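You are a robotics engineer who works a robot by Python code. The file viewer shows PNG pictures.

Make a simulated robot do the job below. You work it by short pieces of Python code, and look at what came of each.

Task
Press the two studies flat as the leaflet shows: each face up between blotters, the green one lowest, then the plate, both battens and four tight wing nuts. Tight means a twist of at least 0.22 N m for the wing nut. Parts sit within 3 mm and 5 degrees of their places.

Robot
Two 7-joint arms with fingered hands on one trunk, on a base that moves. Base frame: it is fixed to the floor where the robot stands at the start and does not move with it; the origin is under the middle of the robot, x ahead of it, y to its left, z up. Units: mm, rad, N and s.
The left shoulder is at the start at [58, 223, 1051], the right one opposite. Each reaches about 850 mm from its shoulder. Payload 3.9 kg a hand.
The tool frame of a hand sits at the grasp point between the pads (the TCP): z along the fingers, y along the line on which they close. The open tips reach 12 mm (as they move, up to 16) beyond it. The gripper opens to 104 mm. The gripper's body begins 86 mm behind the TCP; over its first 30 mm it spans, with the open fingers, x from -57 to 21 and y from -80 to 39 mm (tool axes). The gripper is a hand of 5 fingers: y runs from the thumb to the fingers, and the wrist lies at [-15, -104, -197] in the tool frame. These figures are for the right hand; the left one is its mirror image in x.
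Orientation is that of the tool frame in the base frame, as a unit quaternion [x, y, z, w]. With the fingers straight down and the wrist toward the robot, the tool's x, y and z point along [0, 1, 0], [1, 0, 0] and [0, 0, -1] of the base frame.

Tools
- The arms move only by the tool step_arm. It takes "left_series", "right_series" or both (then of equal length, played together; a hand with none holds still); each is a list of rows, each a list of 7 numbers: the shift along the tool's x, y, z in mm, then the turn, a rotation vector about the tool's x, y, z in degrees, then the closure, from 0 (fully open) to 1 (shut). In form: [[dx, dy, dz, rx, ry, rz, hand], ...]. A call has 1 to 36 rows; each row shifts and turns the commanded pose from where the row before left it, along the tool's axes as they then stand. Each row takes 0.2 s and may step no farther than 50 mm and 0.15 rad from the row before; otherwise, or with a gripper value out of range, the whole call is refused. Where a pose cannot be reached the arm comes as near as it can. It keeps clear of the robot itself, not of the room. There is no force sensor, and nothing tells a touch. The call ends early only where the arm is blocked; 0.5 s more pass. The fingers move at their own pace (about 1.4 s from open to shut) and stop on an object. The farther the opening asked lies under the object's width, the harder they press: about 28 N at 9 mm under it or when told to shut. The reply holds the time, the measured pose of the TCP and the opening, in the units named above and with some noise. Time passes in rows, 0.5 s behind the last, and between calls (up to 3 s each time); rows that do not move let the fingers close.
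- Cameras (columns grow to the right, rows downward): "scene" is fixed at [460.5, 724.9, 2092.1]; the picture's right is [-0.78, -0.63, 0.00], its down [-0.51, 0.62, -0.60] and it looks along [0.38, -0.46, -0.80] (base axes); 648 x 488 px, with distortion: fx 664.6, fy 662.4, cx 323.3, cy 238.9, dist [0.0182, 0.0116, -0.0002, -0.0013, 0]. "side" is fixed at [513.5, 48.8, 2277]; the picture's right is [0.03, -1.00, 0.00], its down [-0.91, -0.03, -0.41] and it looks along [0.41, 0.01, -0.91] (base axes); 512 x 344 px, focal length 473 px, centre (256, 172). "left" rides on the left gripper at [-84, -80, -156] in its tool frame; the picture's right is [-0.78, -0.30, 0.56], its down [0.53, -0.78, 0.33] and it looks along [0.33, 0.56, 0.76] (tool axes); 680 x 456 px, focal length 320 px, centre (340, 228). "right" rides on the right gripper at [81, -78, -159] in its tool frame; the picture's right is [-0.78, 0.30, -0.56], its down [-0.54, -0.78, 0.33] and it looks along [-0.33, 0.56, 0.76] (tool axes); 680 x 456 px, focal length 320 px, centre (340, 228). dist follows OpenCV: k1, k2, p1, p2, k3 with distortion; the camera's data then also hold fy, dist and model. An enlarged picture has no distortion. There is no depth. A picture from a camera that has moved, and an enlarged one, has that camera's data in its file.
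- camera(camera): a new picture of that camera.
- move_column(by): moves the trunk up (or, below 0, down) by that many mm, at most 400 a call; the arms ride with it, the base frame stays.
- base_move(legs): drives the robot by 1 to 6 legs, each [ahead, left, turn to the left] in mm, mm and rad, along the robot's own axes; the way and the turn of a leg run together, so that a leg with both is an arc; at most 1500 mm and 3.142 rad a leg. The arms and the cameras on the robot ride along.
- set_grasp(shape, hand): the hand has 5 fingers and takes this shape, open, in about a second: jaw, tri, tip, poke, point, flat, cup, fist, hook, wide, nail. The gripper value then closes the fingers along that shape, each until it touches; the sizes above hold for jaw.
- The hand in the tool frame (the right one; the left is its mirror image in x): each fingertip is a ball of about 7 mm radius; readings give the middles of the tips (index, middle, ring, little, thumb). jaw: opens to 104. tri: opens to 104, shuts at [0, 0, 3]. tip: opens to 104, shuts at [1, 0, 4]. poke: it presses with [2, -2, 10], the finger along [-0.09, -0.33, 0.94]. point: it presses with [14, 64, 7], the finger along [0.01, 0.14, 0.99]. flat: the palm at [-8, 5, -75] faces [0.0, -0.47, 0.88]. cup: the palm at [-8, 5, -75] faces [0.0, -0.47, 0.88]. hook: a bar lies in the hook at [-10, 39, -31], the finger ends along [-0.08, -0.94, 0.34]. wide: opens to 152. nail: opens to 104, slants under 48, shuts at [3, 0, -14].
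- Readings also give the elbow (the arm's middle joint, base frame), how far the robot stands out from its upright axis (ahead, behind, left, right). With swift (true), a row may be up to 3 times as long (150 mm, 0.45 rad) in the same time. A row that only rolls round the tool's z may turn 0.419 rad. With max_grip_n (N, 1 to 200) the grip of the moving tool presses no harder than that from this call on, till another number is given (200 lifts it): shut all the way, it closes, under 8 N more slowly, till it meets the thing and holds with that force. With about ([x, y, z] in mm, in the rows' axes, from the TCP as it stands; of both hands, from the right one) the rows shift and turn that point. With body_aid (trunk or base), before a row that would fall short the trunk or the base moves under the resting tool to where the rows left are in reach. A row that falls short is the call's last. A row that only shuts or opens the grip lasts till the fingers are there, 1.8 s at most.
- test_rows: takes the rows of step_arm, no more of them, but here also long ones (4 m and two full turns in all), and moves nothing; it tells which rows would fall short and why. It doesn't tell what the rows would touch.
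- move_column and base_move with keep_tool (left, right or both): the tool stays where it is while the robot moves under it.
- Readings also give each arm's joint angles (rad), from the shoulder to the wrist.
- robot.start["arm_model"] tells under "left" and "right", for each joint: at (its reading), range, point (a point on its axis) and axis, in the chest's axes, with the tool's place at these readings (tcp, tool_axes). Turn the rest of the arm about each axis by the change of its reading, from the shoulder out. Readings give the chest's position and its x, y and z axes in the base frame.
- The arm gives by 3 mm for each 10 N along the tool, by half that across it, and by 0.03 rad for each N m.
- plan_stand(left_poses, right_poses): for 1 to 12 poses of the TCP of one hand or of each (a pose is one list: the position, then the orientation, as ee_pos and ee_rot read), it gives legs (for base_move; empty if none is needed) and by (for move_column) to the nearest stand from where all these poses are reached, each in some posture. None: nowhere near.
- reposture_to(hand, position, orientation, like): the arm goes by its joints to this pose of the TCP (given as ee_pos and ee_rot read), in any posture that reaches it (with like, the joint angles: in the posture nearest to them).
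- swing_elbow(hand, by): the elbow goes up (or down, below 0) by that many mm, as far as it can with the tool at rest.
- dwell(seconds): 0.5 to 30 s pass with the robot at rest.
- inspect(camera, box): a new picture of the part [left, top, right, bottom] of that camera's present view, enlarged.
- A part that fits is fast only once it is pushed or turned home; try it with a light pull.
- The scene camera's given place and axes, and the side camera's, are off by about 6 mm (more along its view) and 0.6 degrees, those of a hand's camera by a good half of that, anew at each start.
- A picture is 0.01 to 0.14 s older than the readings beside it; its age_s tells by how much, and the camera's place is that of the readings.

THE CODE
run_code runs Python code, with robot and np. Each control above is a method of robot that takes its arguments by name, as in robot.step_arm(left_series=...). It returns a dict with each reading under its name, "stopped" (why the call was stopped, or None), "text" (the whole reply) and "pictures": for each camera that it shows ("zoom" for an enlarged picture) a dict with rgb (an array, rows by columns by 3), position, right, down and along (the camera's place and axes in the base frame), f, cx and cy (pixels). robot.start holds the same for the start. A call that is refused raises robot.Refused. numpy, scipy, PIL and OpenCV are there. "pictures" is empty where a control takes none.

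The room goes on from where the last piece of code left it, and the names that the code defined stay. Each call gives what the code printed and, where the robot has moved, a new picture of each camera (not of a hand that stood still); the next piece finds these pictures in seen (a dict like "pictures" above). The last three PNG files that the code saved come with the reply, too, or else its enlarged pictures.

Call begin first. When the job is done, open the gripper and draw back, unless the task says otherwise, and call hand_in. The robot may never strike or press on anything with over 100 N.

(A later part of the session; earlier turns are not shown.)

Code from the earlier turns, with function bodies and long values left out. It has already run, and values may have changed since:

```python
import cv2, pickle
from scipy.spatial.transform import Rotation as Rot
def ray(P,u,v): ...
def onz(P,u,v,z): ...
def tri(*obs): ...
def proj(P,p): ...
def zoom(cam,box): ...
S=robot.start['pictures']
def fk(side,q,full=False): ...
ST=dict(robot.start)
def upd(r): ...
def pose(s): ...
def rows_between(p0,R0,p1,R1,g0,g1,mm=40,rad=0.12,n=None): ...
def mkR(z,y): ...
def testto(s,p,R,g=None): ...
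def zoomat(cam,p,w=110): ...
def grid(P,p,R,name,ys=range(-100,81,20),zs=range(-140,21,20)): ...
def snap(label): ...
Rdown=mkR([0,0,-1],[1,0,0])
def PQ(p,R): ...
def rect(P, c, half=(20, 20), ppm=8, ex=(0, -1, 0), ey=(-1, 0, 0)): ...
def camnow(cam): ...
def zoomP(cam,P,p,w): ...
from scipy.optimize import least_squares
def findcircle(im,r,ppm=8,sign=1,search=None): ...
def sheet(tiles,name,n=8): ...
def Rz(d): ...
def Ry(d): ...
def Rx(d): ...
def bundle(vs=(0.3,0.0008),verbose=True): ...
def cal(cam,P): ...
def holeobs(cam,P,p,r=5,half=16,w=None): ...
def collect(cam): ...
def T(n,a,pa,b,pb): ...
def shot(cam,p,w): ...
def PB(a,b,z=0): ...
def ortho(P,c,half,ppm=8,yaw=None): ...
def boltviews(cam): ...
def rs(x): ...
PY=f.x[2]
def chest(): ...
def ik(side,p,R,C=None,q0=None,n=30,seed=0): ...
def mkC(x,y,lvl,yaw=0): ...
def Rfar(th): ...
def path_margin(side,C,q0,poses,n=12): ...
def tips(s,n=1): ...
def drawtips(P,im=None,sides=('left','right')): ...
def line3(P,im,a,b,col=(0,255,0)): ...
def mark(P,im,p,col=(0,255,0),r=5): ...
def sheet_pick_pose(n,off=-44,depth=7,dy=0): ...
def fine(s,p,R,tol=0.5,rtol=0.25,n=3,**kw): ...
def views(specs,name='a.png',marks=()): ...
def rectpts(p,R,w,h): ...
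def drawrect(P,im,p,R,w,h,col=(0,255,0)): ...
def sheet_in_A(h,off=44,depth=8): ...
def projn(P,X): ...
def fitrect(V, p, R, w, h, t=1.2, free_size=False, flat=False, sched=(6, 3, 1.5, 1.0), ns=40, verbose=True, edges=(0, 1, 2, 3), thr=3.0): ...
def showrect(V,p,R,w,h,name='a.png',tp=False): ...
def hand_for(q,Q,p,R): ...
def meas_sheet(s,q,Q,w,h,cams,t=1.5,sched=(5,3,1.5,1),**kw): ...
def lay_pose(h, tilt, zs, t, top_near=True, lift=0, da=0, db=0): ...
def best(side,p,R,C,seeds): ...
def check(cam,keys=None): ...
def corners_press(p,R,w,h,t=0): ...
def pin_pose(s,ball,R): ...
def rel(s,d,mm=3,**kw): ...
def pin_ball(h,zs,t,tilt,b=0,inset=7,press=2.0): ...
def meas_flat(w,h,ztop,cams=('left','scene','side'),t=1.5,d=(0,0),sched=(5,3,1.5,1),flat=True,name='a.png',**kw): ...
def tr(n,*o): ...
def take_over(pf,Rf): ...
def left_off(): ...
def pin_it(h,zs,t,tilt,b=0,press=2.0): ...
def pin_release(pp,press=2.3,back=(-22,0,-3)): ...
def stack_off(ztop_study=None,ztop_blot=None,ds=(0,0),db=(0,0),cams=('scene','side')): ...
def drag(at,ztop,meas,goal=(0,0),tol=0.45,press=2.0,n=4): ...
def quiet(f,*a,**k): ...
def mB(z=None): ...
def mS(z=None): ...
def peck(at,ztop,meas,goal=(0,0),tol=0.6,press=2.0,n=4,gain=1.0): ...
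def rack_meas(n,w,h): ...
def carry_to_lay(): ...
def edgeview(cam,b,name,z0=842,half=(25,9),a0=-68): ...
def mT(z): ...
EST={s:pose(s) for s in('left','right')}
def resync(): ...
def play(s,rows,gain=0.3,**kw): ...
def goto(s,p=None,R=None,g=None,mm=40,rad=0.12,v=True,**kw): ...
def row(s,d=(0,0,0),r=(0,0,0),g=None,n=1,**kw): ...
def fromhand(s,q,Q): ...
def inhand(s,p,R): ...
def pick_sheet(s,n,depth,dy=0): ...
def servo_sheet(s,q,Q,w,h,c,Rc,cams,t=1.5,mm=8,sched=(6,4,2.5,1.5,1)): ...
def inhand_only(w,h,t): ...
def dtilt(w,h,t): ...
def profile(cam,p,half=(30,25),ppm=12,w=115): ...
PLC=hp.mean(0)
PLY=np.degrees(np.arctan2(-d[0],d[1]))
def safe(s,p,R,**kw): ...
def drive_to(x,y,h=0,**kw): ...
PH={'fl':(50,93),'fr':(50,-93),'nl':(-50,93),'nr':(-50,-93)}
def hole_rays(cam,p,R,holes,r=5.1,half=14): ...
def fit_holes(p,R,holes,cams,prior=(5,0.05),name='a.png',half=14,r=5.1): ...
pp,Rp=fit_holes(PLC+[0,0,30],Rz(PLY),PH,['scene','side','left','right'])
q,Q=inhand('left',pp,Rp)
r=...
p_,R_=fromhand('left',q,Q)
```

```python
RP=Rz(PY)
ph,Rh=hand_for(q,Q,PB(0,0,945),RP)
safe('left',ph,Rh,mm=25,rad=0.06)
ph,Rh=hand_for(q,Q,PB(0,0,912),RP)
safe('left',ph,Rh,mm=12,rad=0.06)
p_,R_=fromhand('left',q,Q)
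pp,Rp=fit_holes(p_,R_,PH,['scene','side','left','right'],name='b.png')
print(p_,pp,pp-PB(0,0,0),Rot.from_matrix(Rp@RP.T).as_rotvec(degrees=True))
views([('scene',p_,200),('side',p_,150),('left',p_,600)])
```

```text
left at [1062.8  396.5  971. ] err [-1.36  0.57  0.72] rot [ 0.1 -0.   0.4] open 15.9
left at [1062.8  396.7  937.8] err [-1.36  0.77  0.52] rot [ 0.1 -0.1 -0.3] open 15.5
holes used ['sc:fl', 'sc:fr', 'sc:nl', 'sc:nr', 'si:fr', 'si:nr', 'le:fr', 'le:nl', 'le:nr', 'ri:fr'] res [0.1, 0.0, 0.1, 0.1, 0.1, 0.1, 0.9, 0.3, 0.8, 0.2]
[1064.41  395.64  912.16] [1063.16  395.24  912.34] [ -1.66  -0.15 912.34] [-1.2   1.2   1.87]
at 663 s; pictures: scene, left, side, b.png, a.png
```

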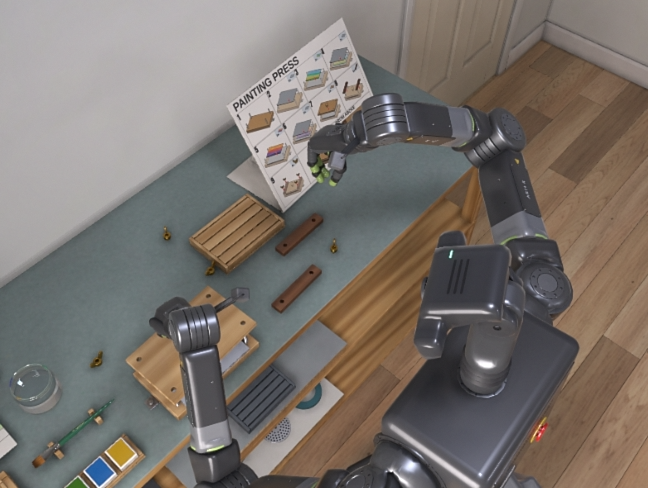

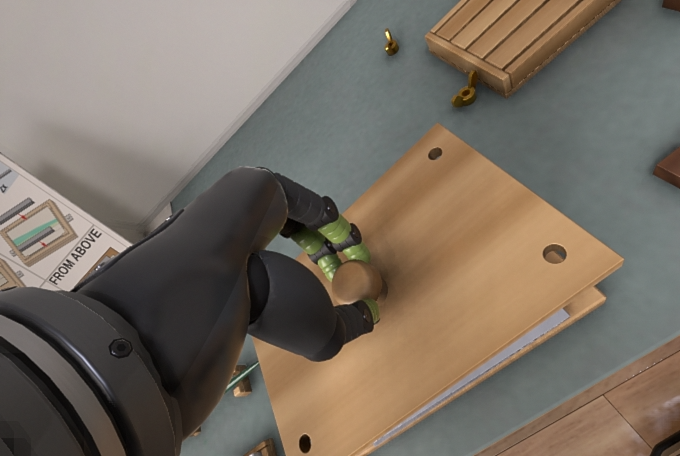

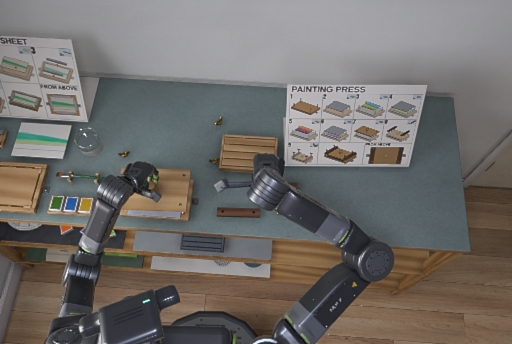

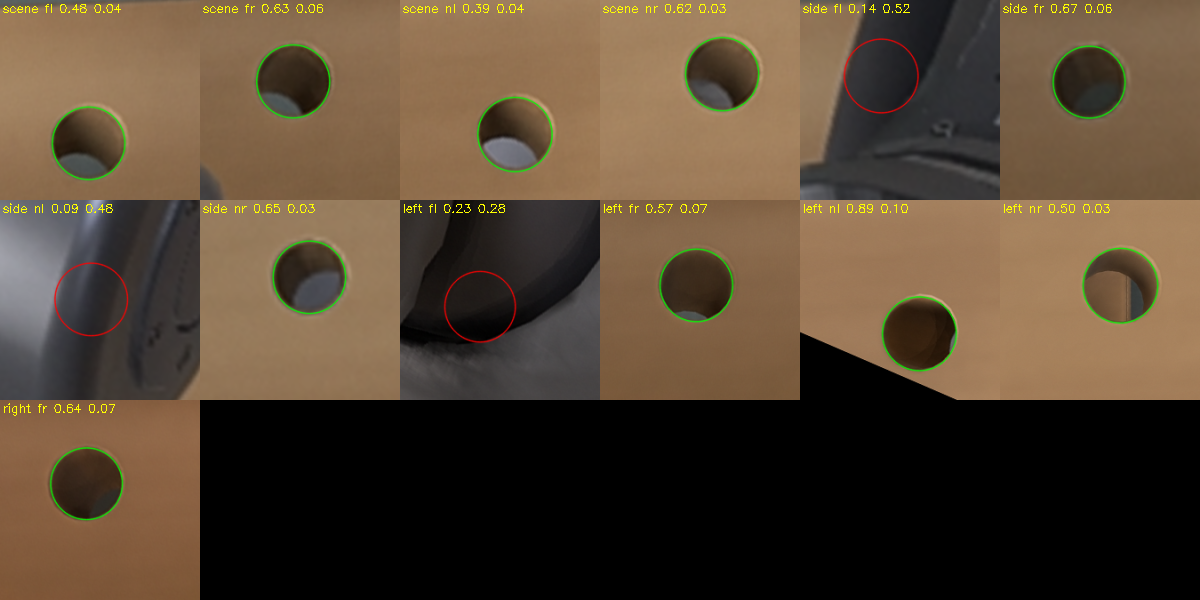

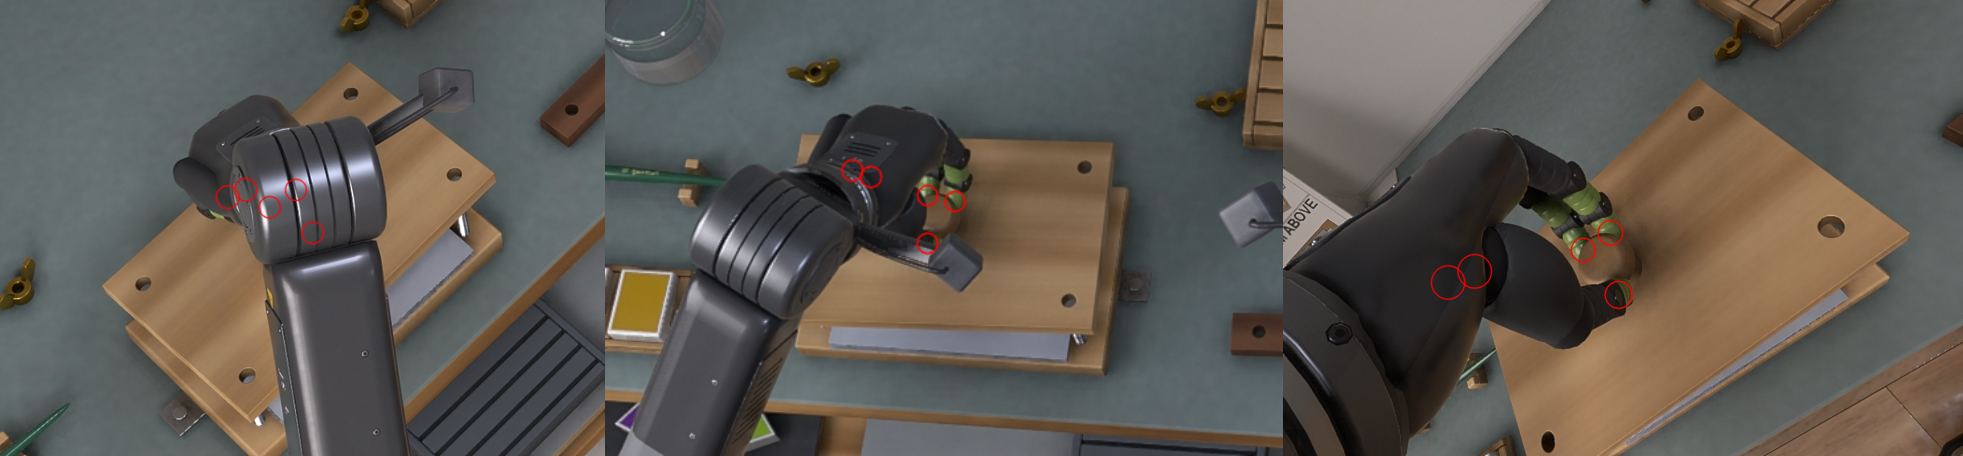

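```python
def plate_to(z,gain=0.3,**kw):
    global q,Q
    q,Q=inhand('left',pp,Rp)
    ph,Rh=hand_for(q,Q,PB(0,0,z),RP)
    return goto('left',ph,Rh,mm=8,rad=0.03,gain=gain,**kw)
def plate_meas(cams=('scene','side')):
    global pp,Rp
    p_,R_=fromhand('left',q,Q)
    pp,Rp=fit_holes(p_,R_,PH,cams,name='b.png')
    print('plate',Rz(-PY)@(pp-PB(0,0,0)),Rot.from_matrix(RP.T@Rp).as_rotvec(degrees=True))
    print({k:(Rz(-PY)@(pp+Rp@[*h,-10]-PB(*h,0))).round(2).tolist() for k,h in PH.items()})
plate_to(897);plate_meas()
views([('scene',pp,200),('side',pp,150),('left',pp+[0,0,20],200)])
```

```text
left at [1065.3  395.6  922.6] err [ 0.4  -0.17  0.48] rot [ 0.1  0.  -0. ] open 15.4
holes used ['sc:fl', 'sc:fr', 'sc:nl', 'sc:nr', 'si:fr', 'si:nr'] res [0.1, 0.1, 0.0, 0.1, 0.1, 0.1]
plate [  0.08   0.18 896.77] [-0.2   0.27 -1.84]
{'fl': [2.99, -1.51, 886.2], 'fr': [-2.99, -1.42, 886.88], 'nl': [3.04, 1.7, 886.66], 'nr': [-2.93, 1.8, 887.33]}
at 664 s; pictures: scene, left, side, b.png, a.png
```

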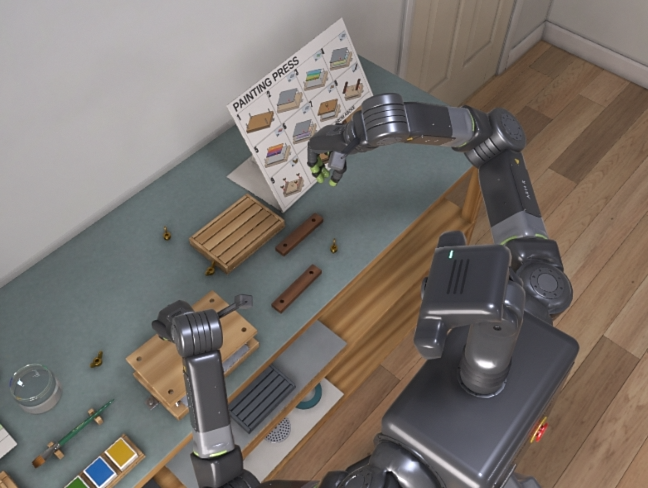

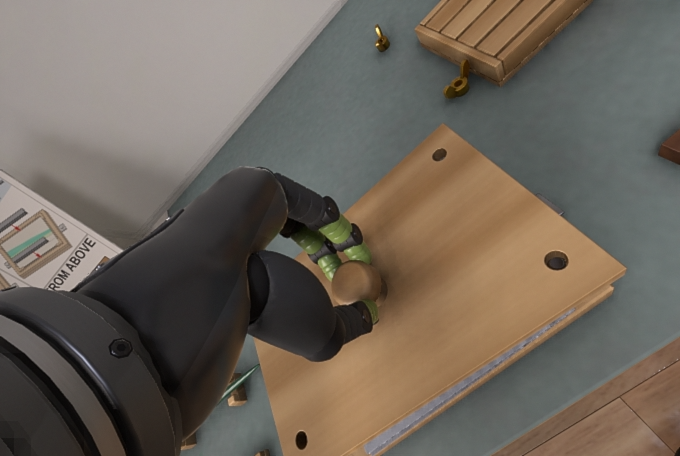

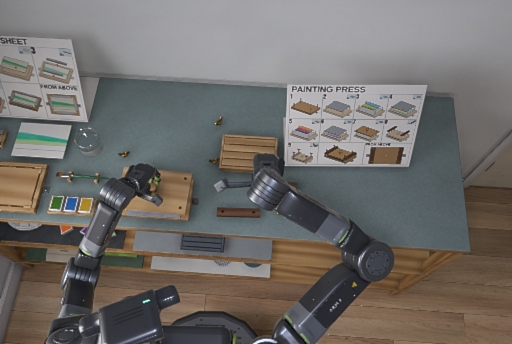

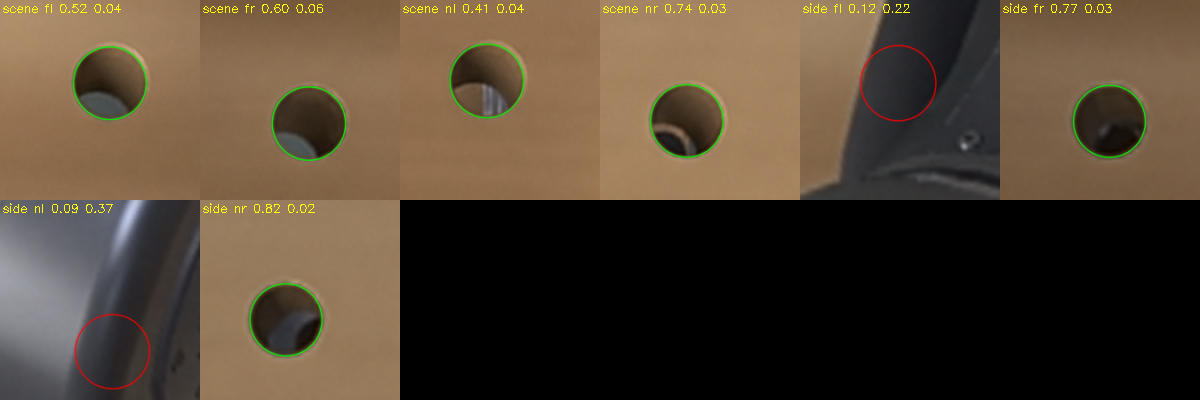

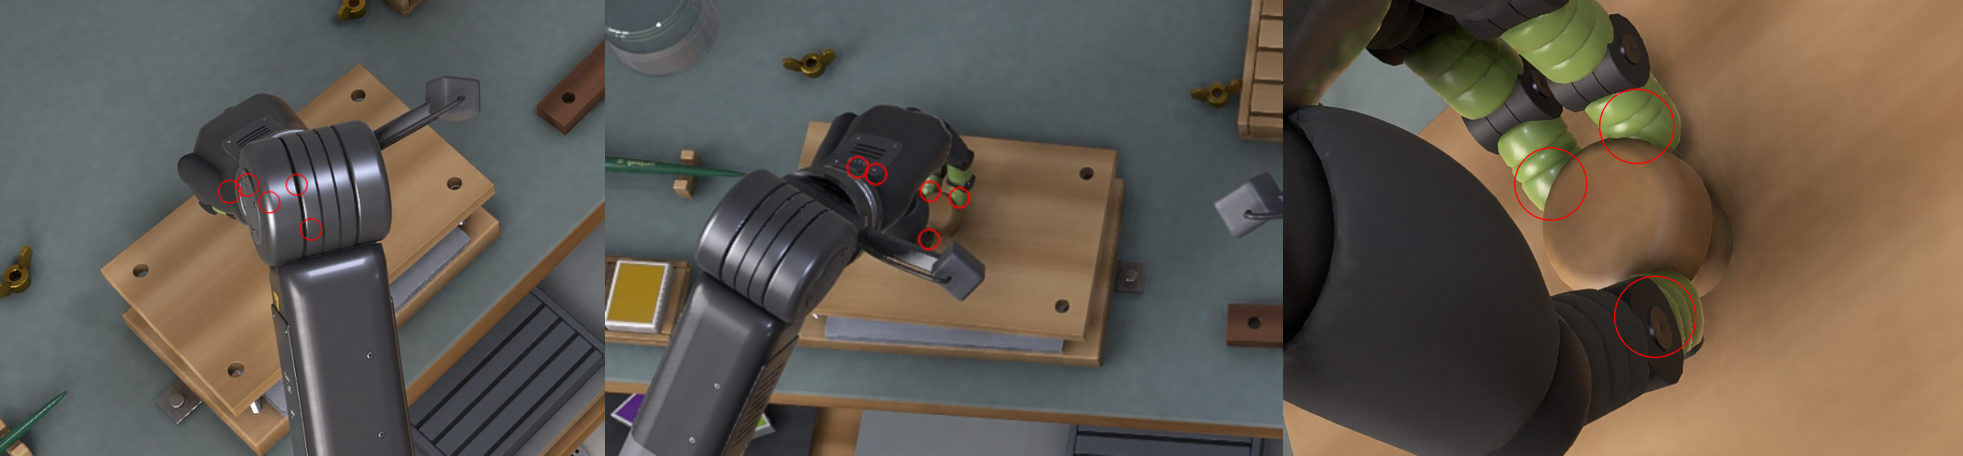

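```python
plate_meas()
for i in range(3):
    upd(robot.dwell(seconds=0.7));plate_meas();print(ST['left_opening'],ST['time_s'])
```

```text
holes used ['sc:fl', 'sc:fr', 'sc:nl', 'sc:nr', 'si:fr', 'si:nr'] res [0.1, 0.1, 0.0, 0.1, 0.1, 0.1]
plate [  0.08   0.17 896.75] [-0.21  0.27 -1.84]
{'fl': [3.0, -1.53, 886.17], 'fr': [-2.98, -1.43, 886.87], 'nl': [3.05, 1.69, 886.64], 'nr': [-2.93, 1.79, 887.34]}
holes used ['sc:fl', 'sc:fr', 'sc:nl', 'sc:nr', 'si:fr', 'si:nr'] res [0.1, 0.1, 0.0, 0.1, 0.1, 0.1]
plate [  0.03   1.28 896.48] [0.64 0.28 0.89]
{'fl': [-1.47, 2.15, 887.28], 'fr': [1.42, 2.18, 885.2], 'nl': [-1.46, 0.59, 887.76], 'nr': [1.43, 0.62, 885.68]}
15.6 664.4
holes used ['sc:fl', 'sc:fr', 'sc:nl', 'sc:nr', 'si:fr', 'si:nr'] res [0.0, 0.3, 0.1, 0.2, 0.3, 0.3]
plate [ -0.65   1.43 896.63] [0.01 0.22 2.64]
{'fl': [-5.02, 3.63, 886.46], 'fr': [3.54, 3.83, 886.42], 'nl': [-4.91, -0.97, 886.84], 'nr': [3.65, -0.77, 886.81]}
16.8 665.1
holes used ['sc:fl', 'sc:fr', 'sc:nl', 'sc:nr', 'si:fr', 'si:nr'] res [0.1, 0.1, 0.0, 0.1, 0.0, 0.0]
plate [ -0.41   1.45 896.5 ] [-0.06  0.13  2.98]
{'fl': [-5.34, 3.92, 886.28], 'fr': [4.34, 4.17, 886.48], 'nl': [-5.2, -1.28, 886.52], 'nr': [4.47, -1.03, 886.71]}
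16.8 665.8
at 666 s; pictures: scene, side, b.png
```

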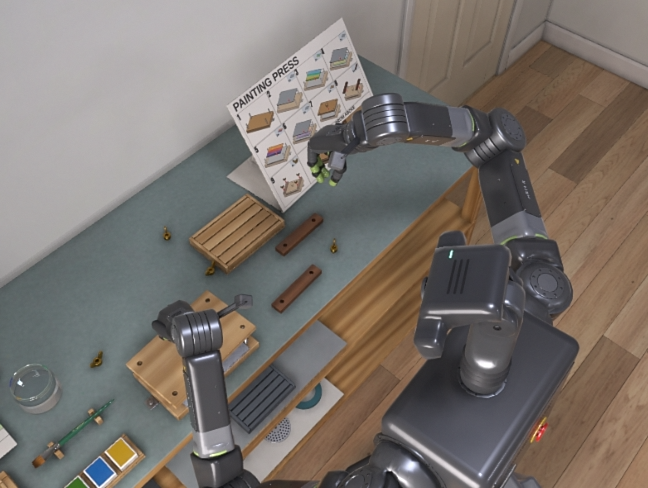

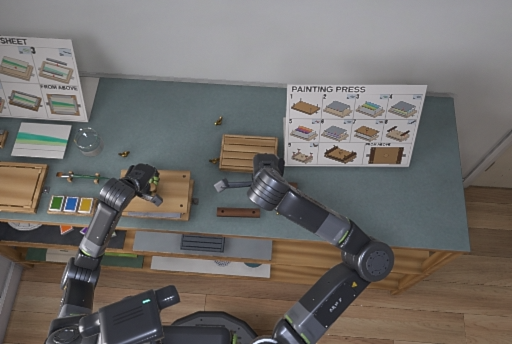

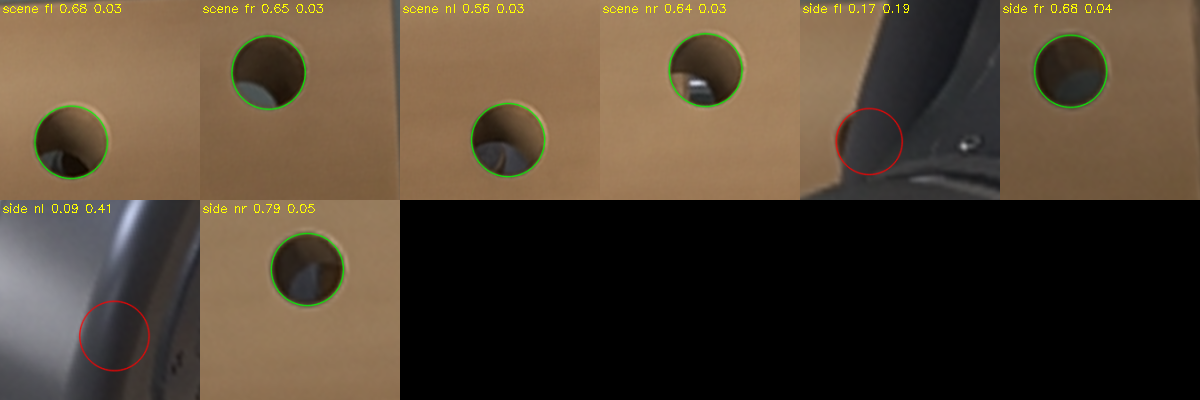

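```python
def pm(cams=('scene','side')):
    global pp,Rp
    import io,contextlib
    with contextlib.redirect_stdout(io.StringIO()) as f:
        pp,Rp=fit_holes(pp,Rp,PH,cams,name='b.png')
    print('t',ST['time_s'],'open',ST['left_opening'],'plate',Rz(-PY)@(pp-PB(0,0,0)),Rot.from_matrix(RP.T@Rp).as_rotvec(degrees=True),f.getvalue().count(':'))
for i in range(6):
    upd(robot.dwell(seconds=0.6));pm();print(np.array(ST['left_fingertips'])[[0,1,4]].tolist())
```

```text
t 666.4 open 16.5 plate [ -0.41   1.33 896.28] [-0.04  0.    1.6 ] 6
[[-6.6, 15.0, 3.8], [7.6, 14.7, 4.0], [-0.2, -20.5, 3.0]]
t 667.0 open 16.5 plate [ -0.53   1.32 896.45] [-0.03 -0.    1.61] 6
[[-6.6, 15.0, 3.8], [7.6, 14.7, 4.0], [-0.2, -20.5, 3.0]]
t 667.6 open 16.5 plate [ -0.53   1.33 896.44] [-0.03  0.    1.61] 6
[[-6.6, 15.0, 3.8], [7.6, 14.7, 4.0], [-0.2, -20.5, 3.0]]
t 668.2 open 16.5 plate [ -0.53   1.34 896.47] [-0.03  0.01  1.61] 6
[[-6.6, 15.0, 3.8], [7.6, 14.7, 4.0], [-0.2, -20.5, 3.0]]
t 668.8 open 16.5 plate [ -0.54   1.34 896.47] [-0.03  0.01  1.61] 6
[[-6.6, 15.0, 3.8], [7.6, 14.7, 4.0], [-0.2, -20.5, 3.0]]
t 669.4 open 16.8 plate [ -0.78   1.7  896.9 ] [-0.94  0.48 -3.24] 6
[[-7.8, 14.0, 4.3], [7.9, 15.8, 3.4], [2.2, -19.6, 3.2]]
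at 669 s; pictures: scene, side, b.png
```

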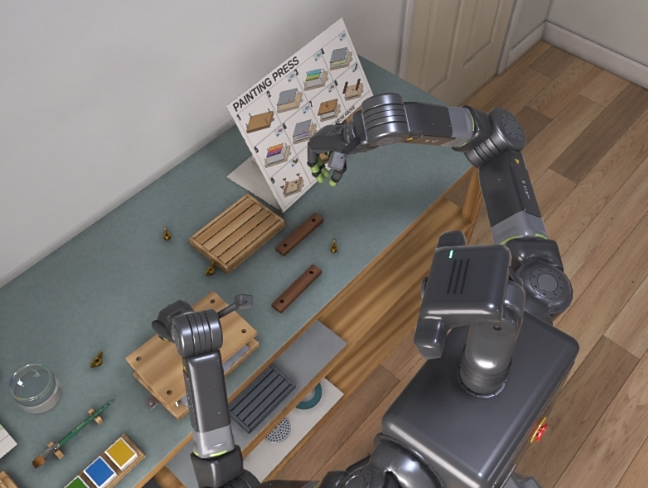

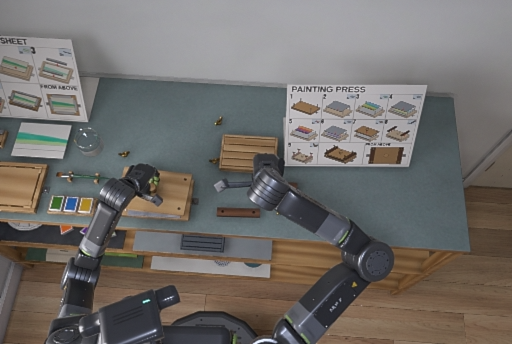

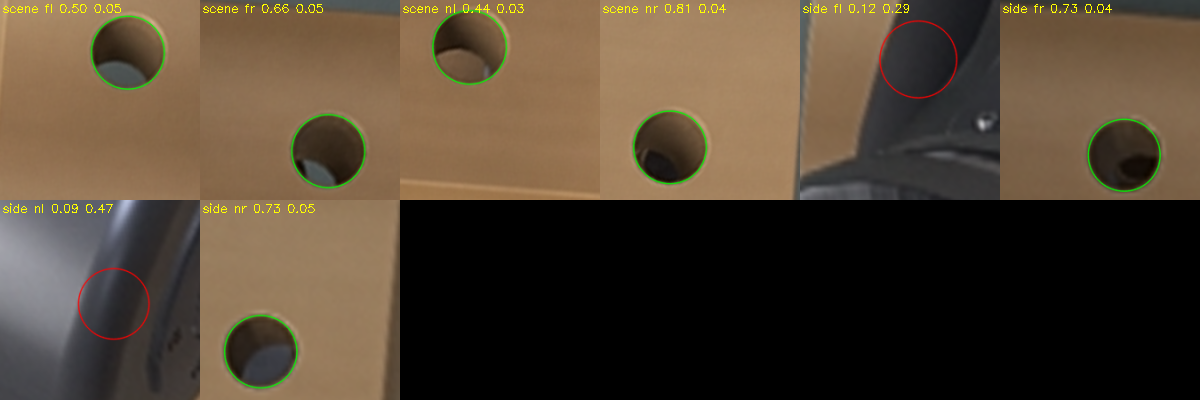

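```python
row('left',n=2,max_grip_n=12,gain=0);pm()
for i in range(8):
    upd(robot.dwell(seconds=0.6));pm();print(np.array(ST['left_fingertips'])[[0,1,4]].tolist())
```

```text
t 670.3 open 18.9 plate [ -0.38   1.57 896.26] [-0.92  0.46 -1.85] 6
t 670.9 open 18.8 plate [ -0.75   1.27 896.42] [-0.05  0.27  1.4 ] 6
[[-8.3, 15.0, 3.6], [7.9, 15.7, 5.0], [-1.5, -20.0, 3.1]]
t 671.5 open 18.8 plate [ -0.77   1.24 896.38] [-0.11  0.34  1.42] 6
[[-8.3, 15.0, 3.6], [7.9, 15.7, 5.0], [-1.5, -20.0, 3.1]]
t 672.1 open 18.8 plate [ -0.76   1.25 896.34] [-0.09  0.32  1.41] 6
[[-8.3, 15.0, 3.6], [7.9, 15.7, 5.0], [-1.5, -20.0, 3.1]]
t 672.7 open 18.7 plate [ -0.77   1.41 896.32] [-0.12  0.27  0.84] 6
[[-8.3, 15.0, 3.6], [7.9, 15.7, 5.0], [-0.1, -20.8, 2.8]]
t 673.3 open 18.7 plate [ -0.77   1.41 896.3 ] [-0.12  0.28  0.85] 6
[[-8.3, 15.0, 3.6], [7.9, 15.7, 5.0], [-0.1, -20.8, 2.8]]
t 673.9 open 18.7 plate [ -0.76   1.42 896.29] [-0.13  0.3   0.85] 6
[[-8.3, 15.0, 3.6], [7.9, 15.7, 5.0], [-0.1, -20.8, 2.8]]
t 674.5 open 18.7 plate [ -0.75   1.43 896.3 ] [-0.12  0.29  0.85] 6
[[-8.3, 15.0, 3.6], [7.9, 15.7, 5.0], [-0.1, -20.8, 2.8]]
t 675.1 open 18.7 plate [ -0.77   1.42 896.31] [-0.11  0.29  0.86] 6
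[[-8.3, 15.0, 3.6], [7.9, 15.7, 5.0], [-0.1, -20.8, 2.8]]
at 675 s; pictures: scene, side, b.png
```

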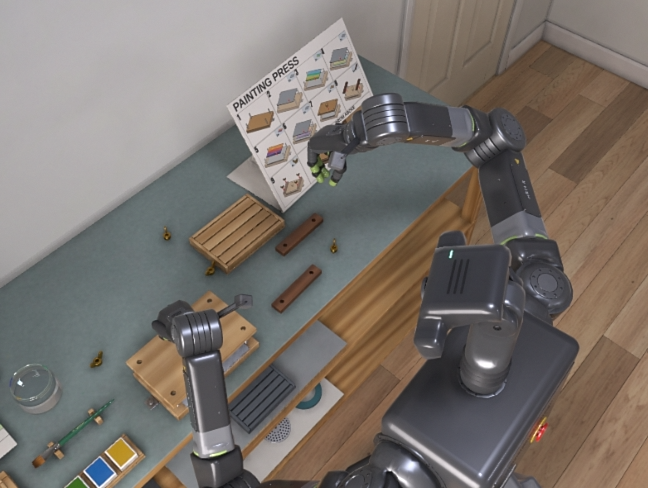

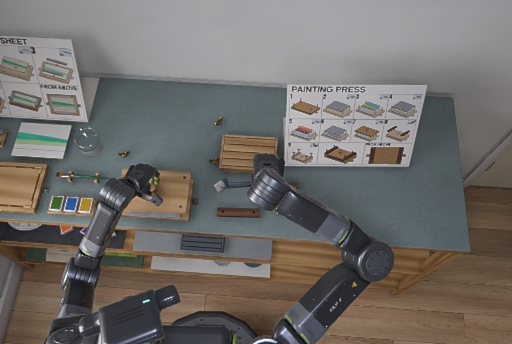

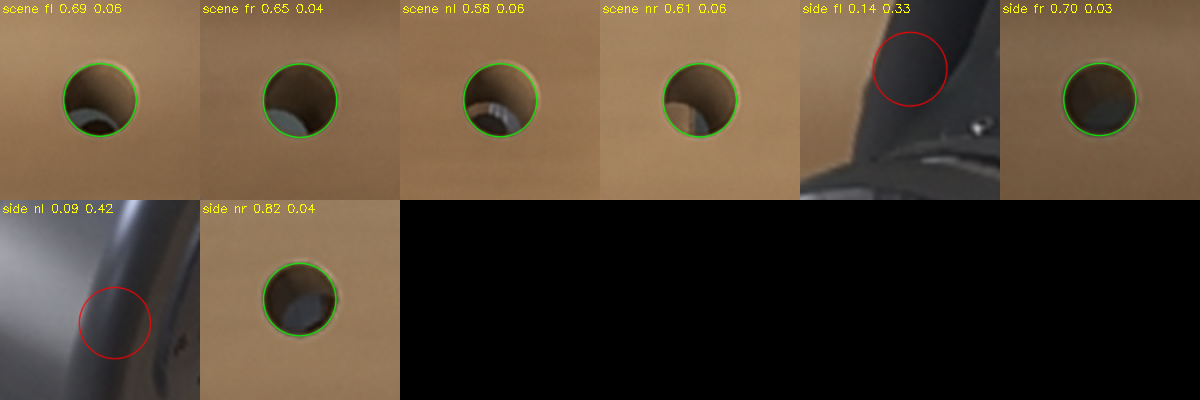

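```python
def holeerr():
    return max(np.linalg.norm((pp+Rp@[*h,-10]-PB(*h,0))[:2]) for h in PH.values())
pm()
for i in range(5):
    plate_to(894.5,gain=0);q_,Q_=q,Q;pp,Rp=fromhand('left',q,Q);pm();print('err',holeerr())
    if holeerr()<0.7: break
if holeerr()<0.7:
    plate_to(887,gain=0);pp,Rp=fromhand('left',q,Q);pm();print('err',holeerr())
views([('scene',pp,200),('side',pp,150),('left',pp+[0,0,0],600)])
```

```text
t 675.1 open 18.7 plate [ -0.75   1.42 896.29] [-0.11  0.29  0.85] 6
left at [1065.   394.4  921.7] err [-0.56  0.19  1.22] rot [-0.4  0.1 -0.1] open 18.7
t 675.7 open 18.7 plate [ -0.03  -0.49 894.95] [-0.67  0.12 -0.16] 6
err 0.7968511449857038
left at [1065.1  395.5  920.6] err [-0.44  1.1   0.58] rot [-0.4  0.3 -0.3] open 18.7
t 676.4 open 18.7 plate [  0.18   0.57 893.95] [ 0.25  0.11 -0.13] 6
err 0.8161644937089926
left at [1064.8  393.8  921.6] err [-0.49 -0.15  1.02] rot [-0.3  0.4 -0.4] open 18.7
t 676.9 open 18.7 plate [  0.47  -0.65 894.53] [ 0.17  0.   -0.18] 6
err 1.0981847039064205
left at [1065.7  395.7  921.4] err [0.84 0.99 0.85] rot [-0.4  0.  -0.1] open 18.7
t 677.4 open 18.7 plate [  0.5   -0.16 894.5 ] [-0.19 -0.15  0.35] 6
err 1.1982931684896634
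left at [1065.7  395.7  921.4] err [1.27 0.9  0.85] rot [-0.6 -0.1  0.2] open 18.7
t 677.6 open 18.7 plate [  0.33  -0.06 894.95] [-0.24 -0.16  0.31] 6
err 0.9491193016388809
at 678 s; pictures: scene, side, b.png, a.png
```

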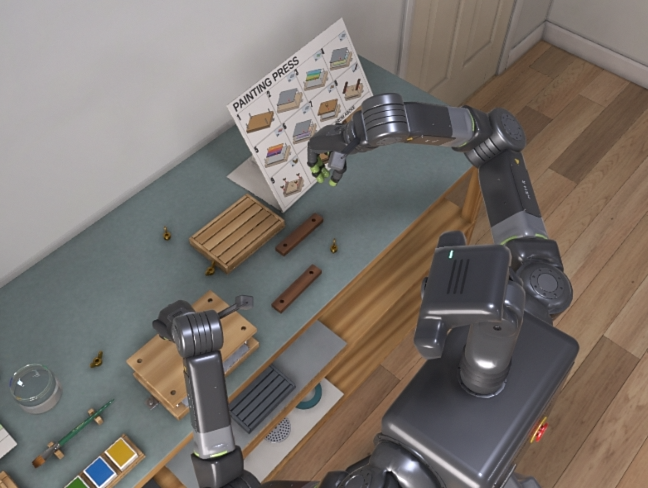

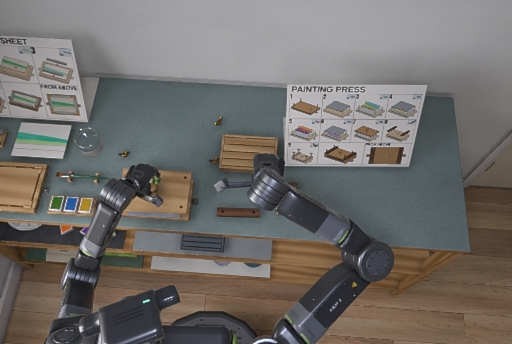

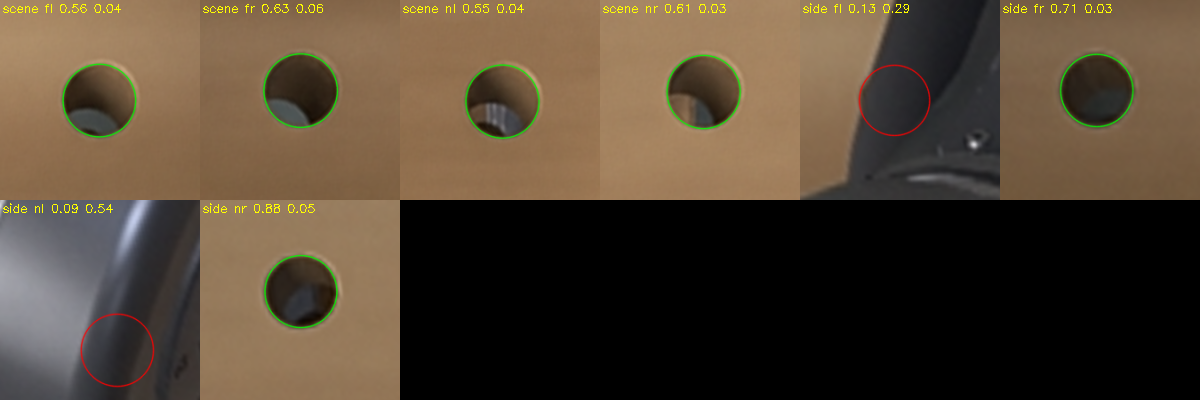

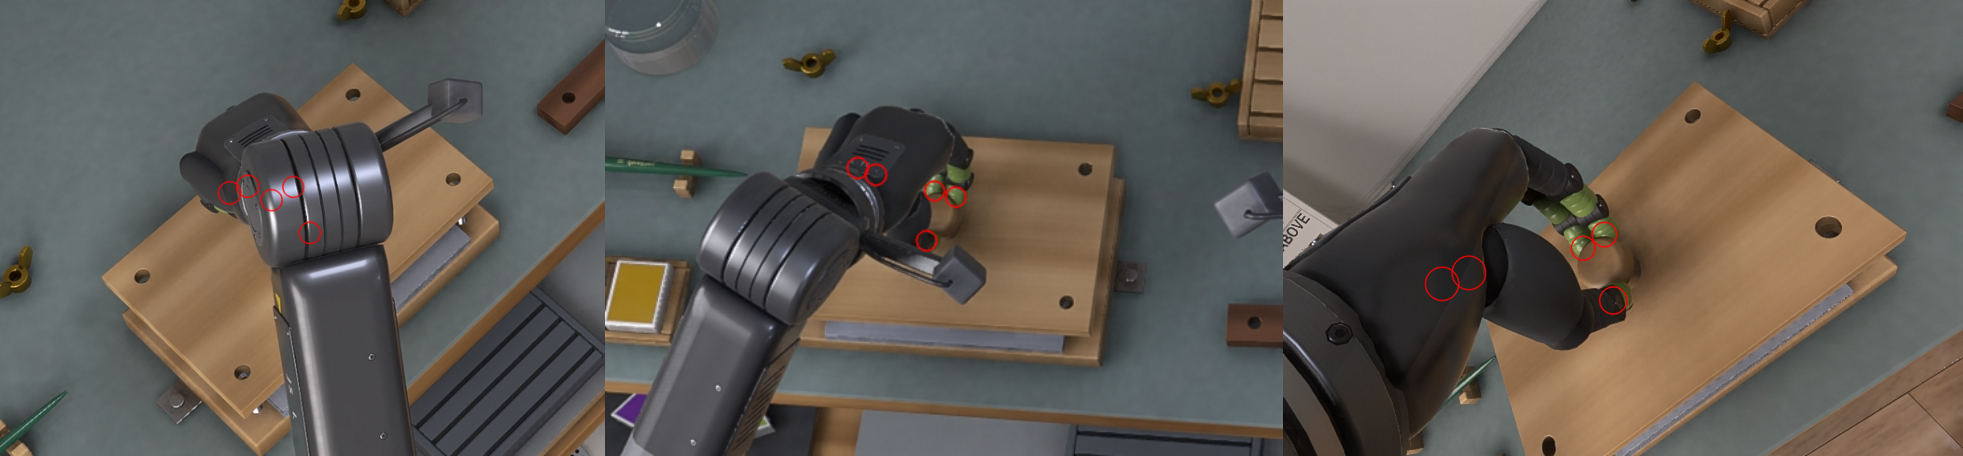

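```python
pm()
if holeerr()<1.3:
    q,Q=inhand('left',pp,Rp);ph,Rh=hand_for(q,Q,PB(0,0,887),RP)
    goto('left',ph,Rh,mm=2.5,gain=0);pp,Rp=fromhand('left',q,Q);pm();print('err',holeerr())
views([('scene',pp,200),('side',pp,150),('left',pp+[0,0,0],600)])
```

```text
t 677.6 open 18.7 plate [  0.31  -0.07 895.01] [-0.26 -0.17  0.32] 6
left at [1064.2  394.9  919.5] err [0.01 0.13 6.96] rot [-0.6 -0.2  0.1] open 19.3
t 678.7 open 19.3 plate [ -0.73  -0.47 894.08] [-0.1  -0.03  1.86] 6
err 4.2953315848234865
at 679 s; pictures: scene, side, b.png, a.png
```

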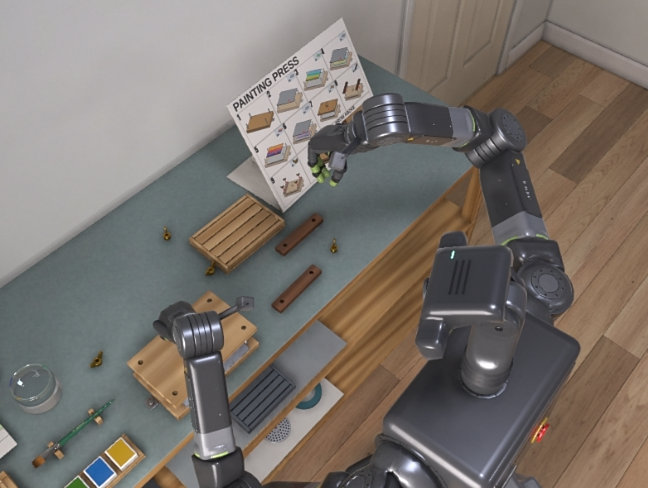

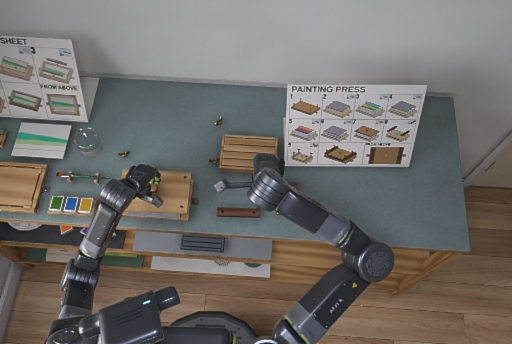

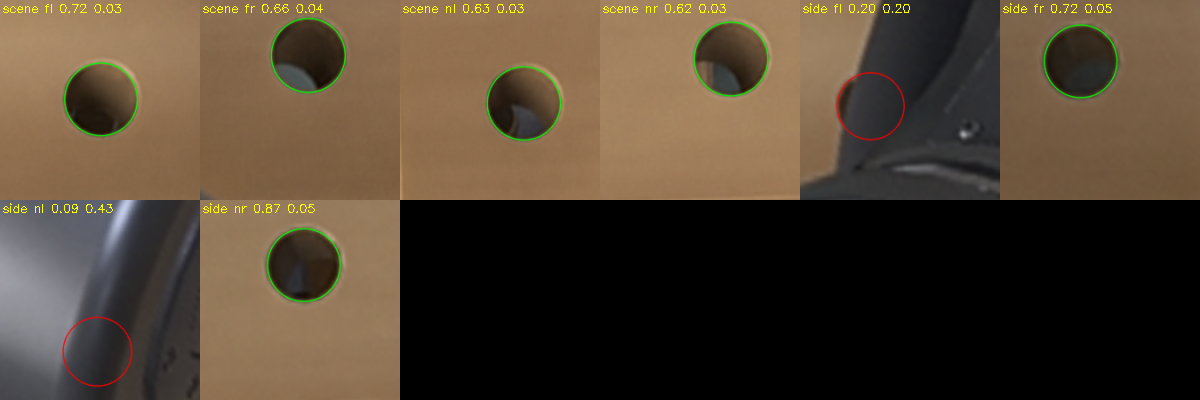

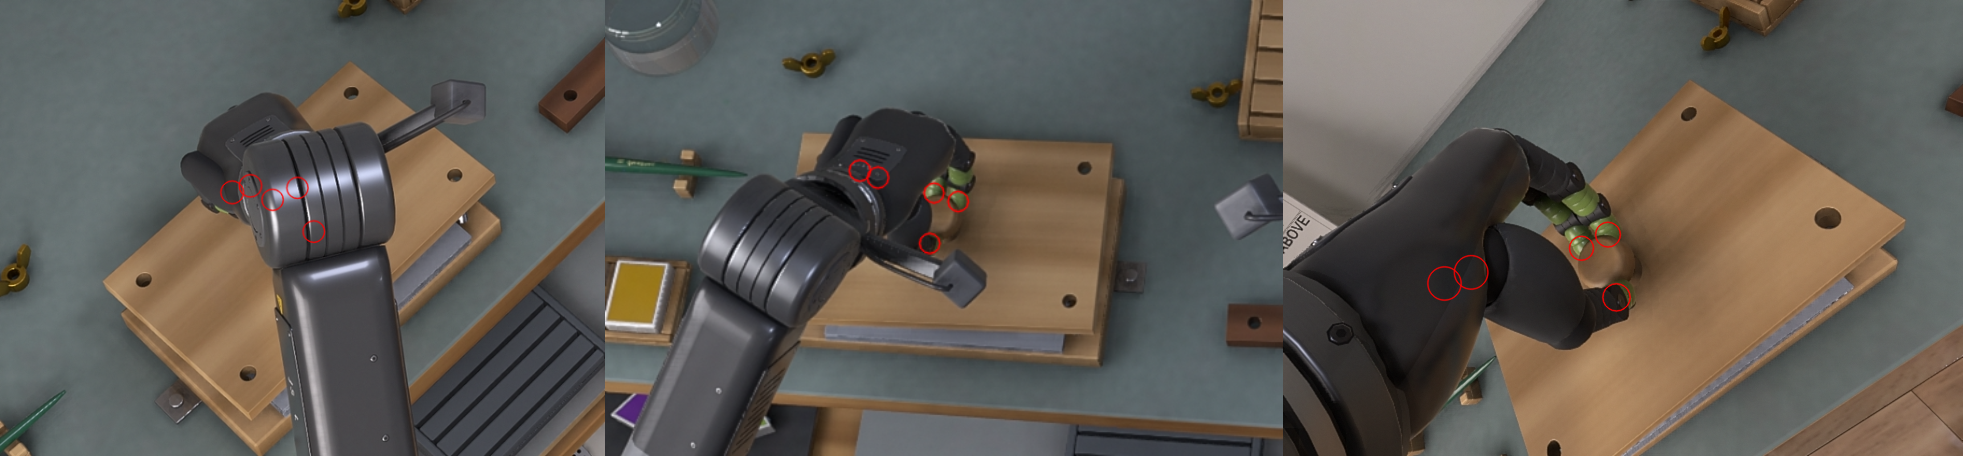

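```python
row('left',d=(0,0,8.5),n=3,gain=0);pm();print(pose('left')[0],EST['left'][0])
def holeerr():
    return max(np.linalg.norm((pp+Rp@[*h,-12]-PB(*h,0))[:2]) for h in PH.values())
for i in range(3):
    plate_to(895.2,gain=0);pp,Rp=fromhand('left',q,Q);pm();print('err',holeerr())
    if holeerr()<0.9: break
```

```text
t 679.7 open 19.1 plate [ -0.69  -0.62 894.44] [-0.09  0.31  1.63] 6
[1064.2  393.9  920.5] [1064.19  394.77  921.04]
left at [1065.1  395.3  921.5] err [ 0.33 -0.02 -0.3 ] rot [-0.5 -0.1 -0. ] open 19.1
t 680.4 open 19.1 plate [  0.13   0.3  896.42] [-0.83  0.53 -0.79] 6
err 1.5363962565934666
left at [1064.3  395.1  920.7] err [-0.07  0.43  0.13] rot [-0.1  0.1 -0.3] open 19.1
t 680.8 open 19.1 plate [ -0.5    0.03 894.31] [-0.25  0.17 -0.44] 6
err 1.3207456368404464
left at [1064.5  394.3  921.6] err [-0.29 -0.21  0.15] rot [-0.1  0.  -0.1] open 19.1
t 681.7 open 19.1 plate [  0.24   0.3  895.54] [ 0.04 -0.1   0.32] 6
err 0.9846424683381452
at 682 s; pictures: scene, side, b.png
```

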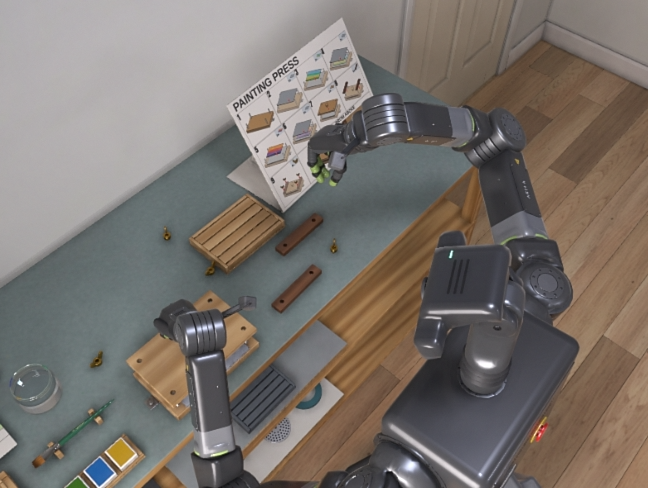

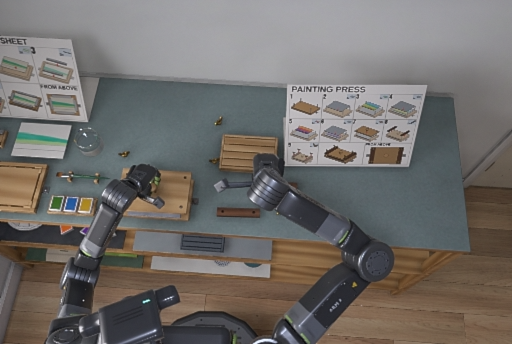

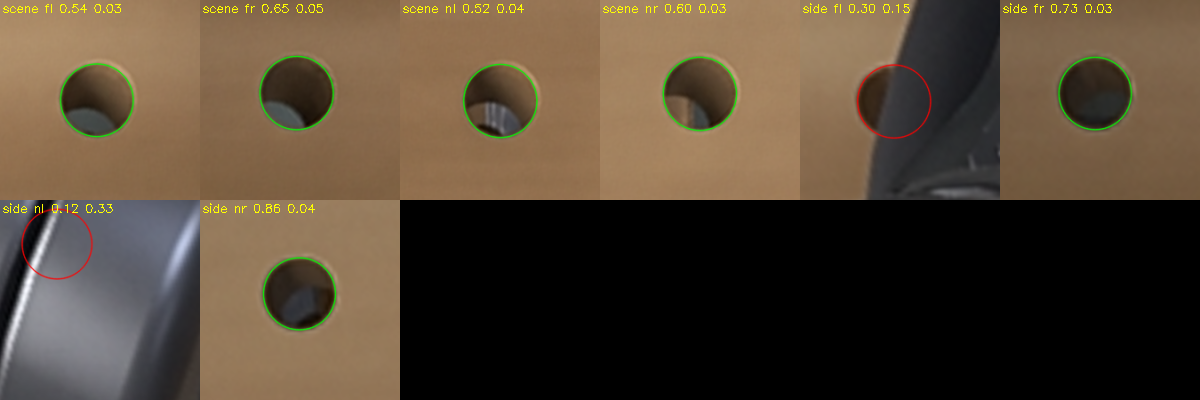

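```python
pm();plate_to(892,gain=0);pp,Rp=fromhand('left',q,Q);pm();print('err',holeerr())
upd(robot.dwell(seconds=0.5));pm()
```

```text
t 681.7 open 19.1 plate [  0.1    0.34 895.81] [ 0.12 -0.07  0.38] 7
left at [1064.4  394.   918.3] err [-0.3  -0.23  0.66] rot [-0.3  0.2 -0.1] open 19.4
t 682.3 open 19.4 plate [  0.31   0.05 891.5 ] [-0.1   0.17 -0.29] 6
err 0.8054577882311871
t 682.8 open 19.5 plate [  0.36  -0.28 891.65] [ 0.48 -0.75 -0.25] 6
at 683 s; pictures: scene, left, side, b.png
```

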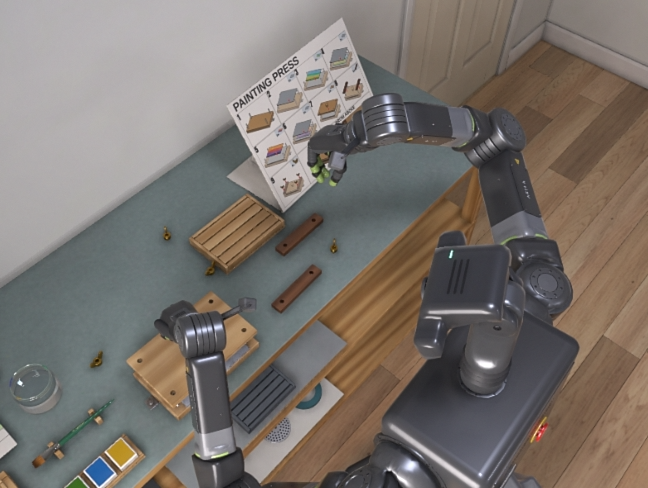

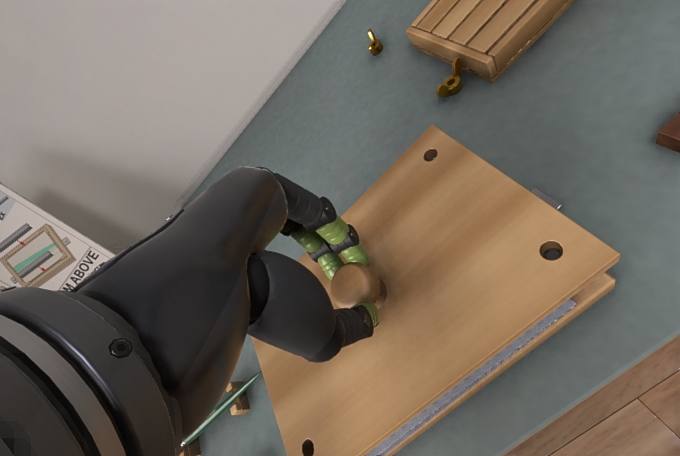

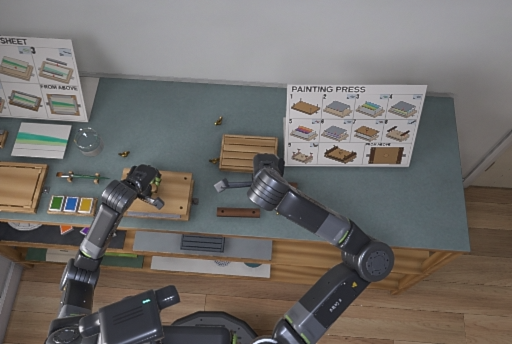

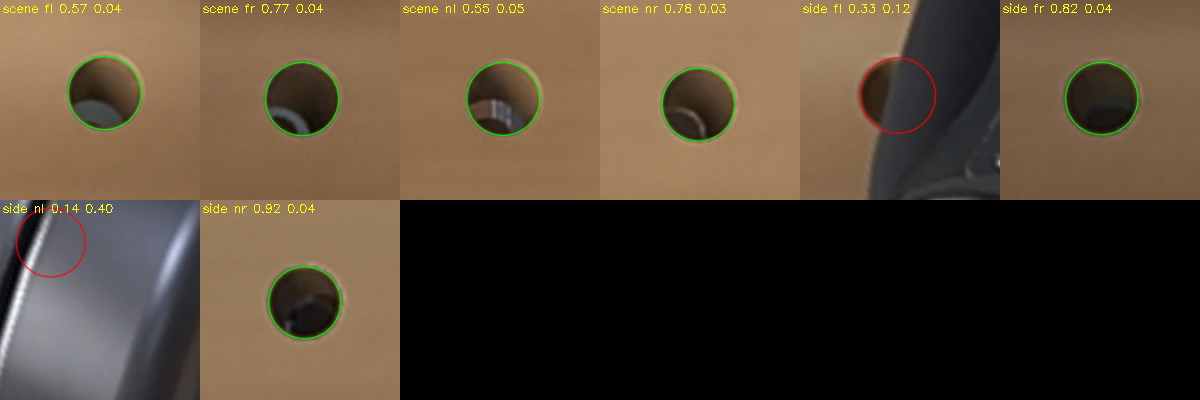

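```python
for dz in (3,4,6,6):
    z0=pp[2];row('left',d=(0,0,-dz),n=2,gain=0);pp=pp-[0,0,dz];pm()
    tilt=np.linalg.norm(Rot.from_matrix(RP.T@Rp).as_rotvec(degrees=True)[:2])
    if z0-pp[2]<dz-1.8 or tilt>1.5: print('hold');break
views([('scene',pp,200),('side',pp,150),('left',pp+[0,0,0],600)])
```

```text
t 683.5 open 19.5 plate [  0.13  -0.22 889.15] [ 0.92 -0.68 -0.26] 6
t 684.2 open 19.5 plate [  0.29  -0.26 884.67] [ 0.85 -0.75 -0.3 ] 6
t 685.0 open 19.5 plate [  0.13  -0.07 879.23] [ 1.03 -0.75 -0.18] 6
t 685.8 open 19.5 plate [  0.25   0.18 872.99] [ 1.   -0.71 -0.15] 5
at 686 s; pictures: scene, left, side, b.png, a.png
```

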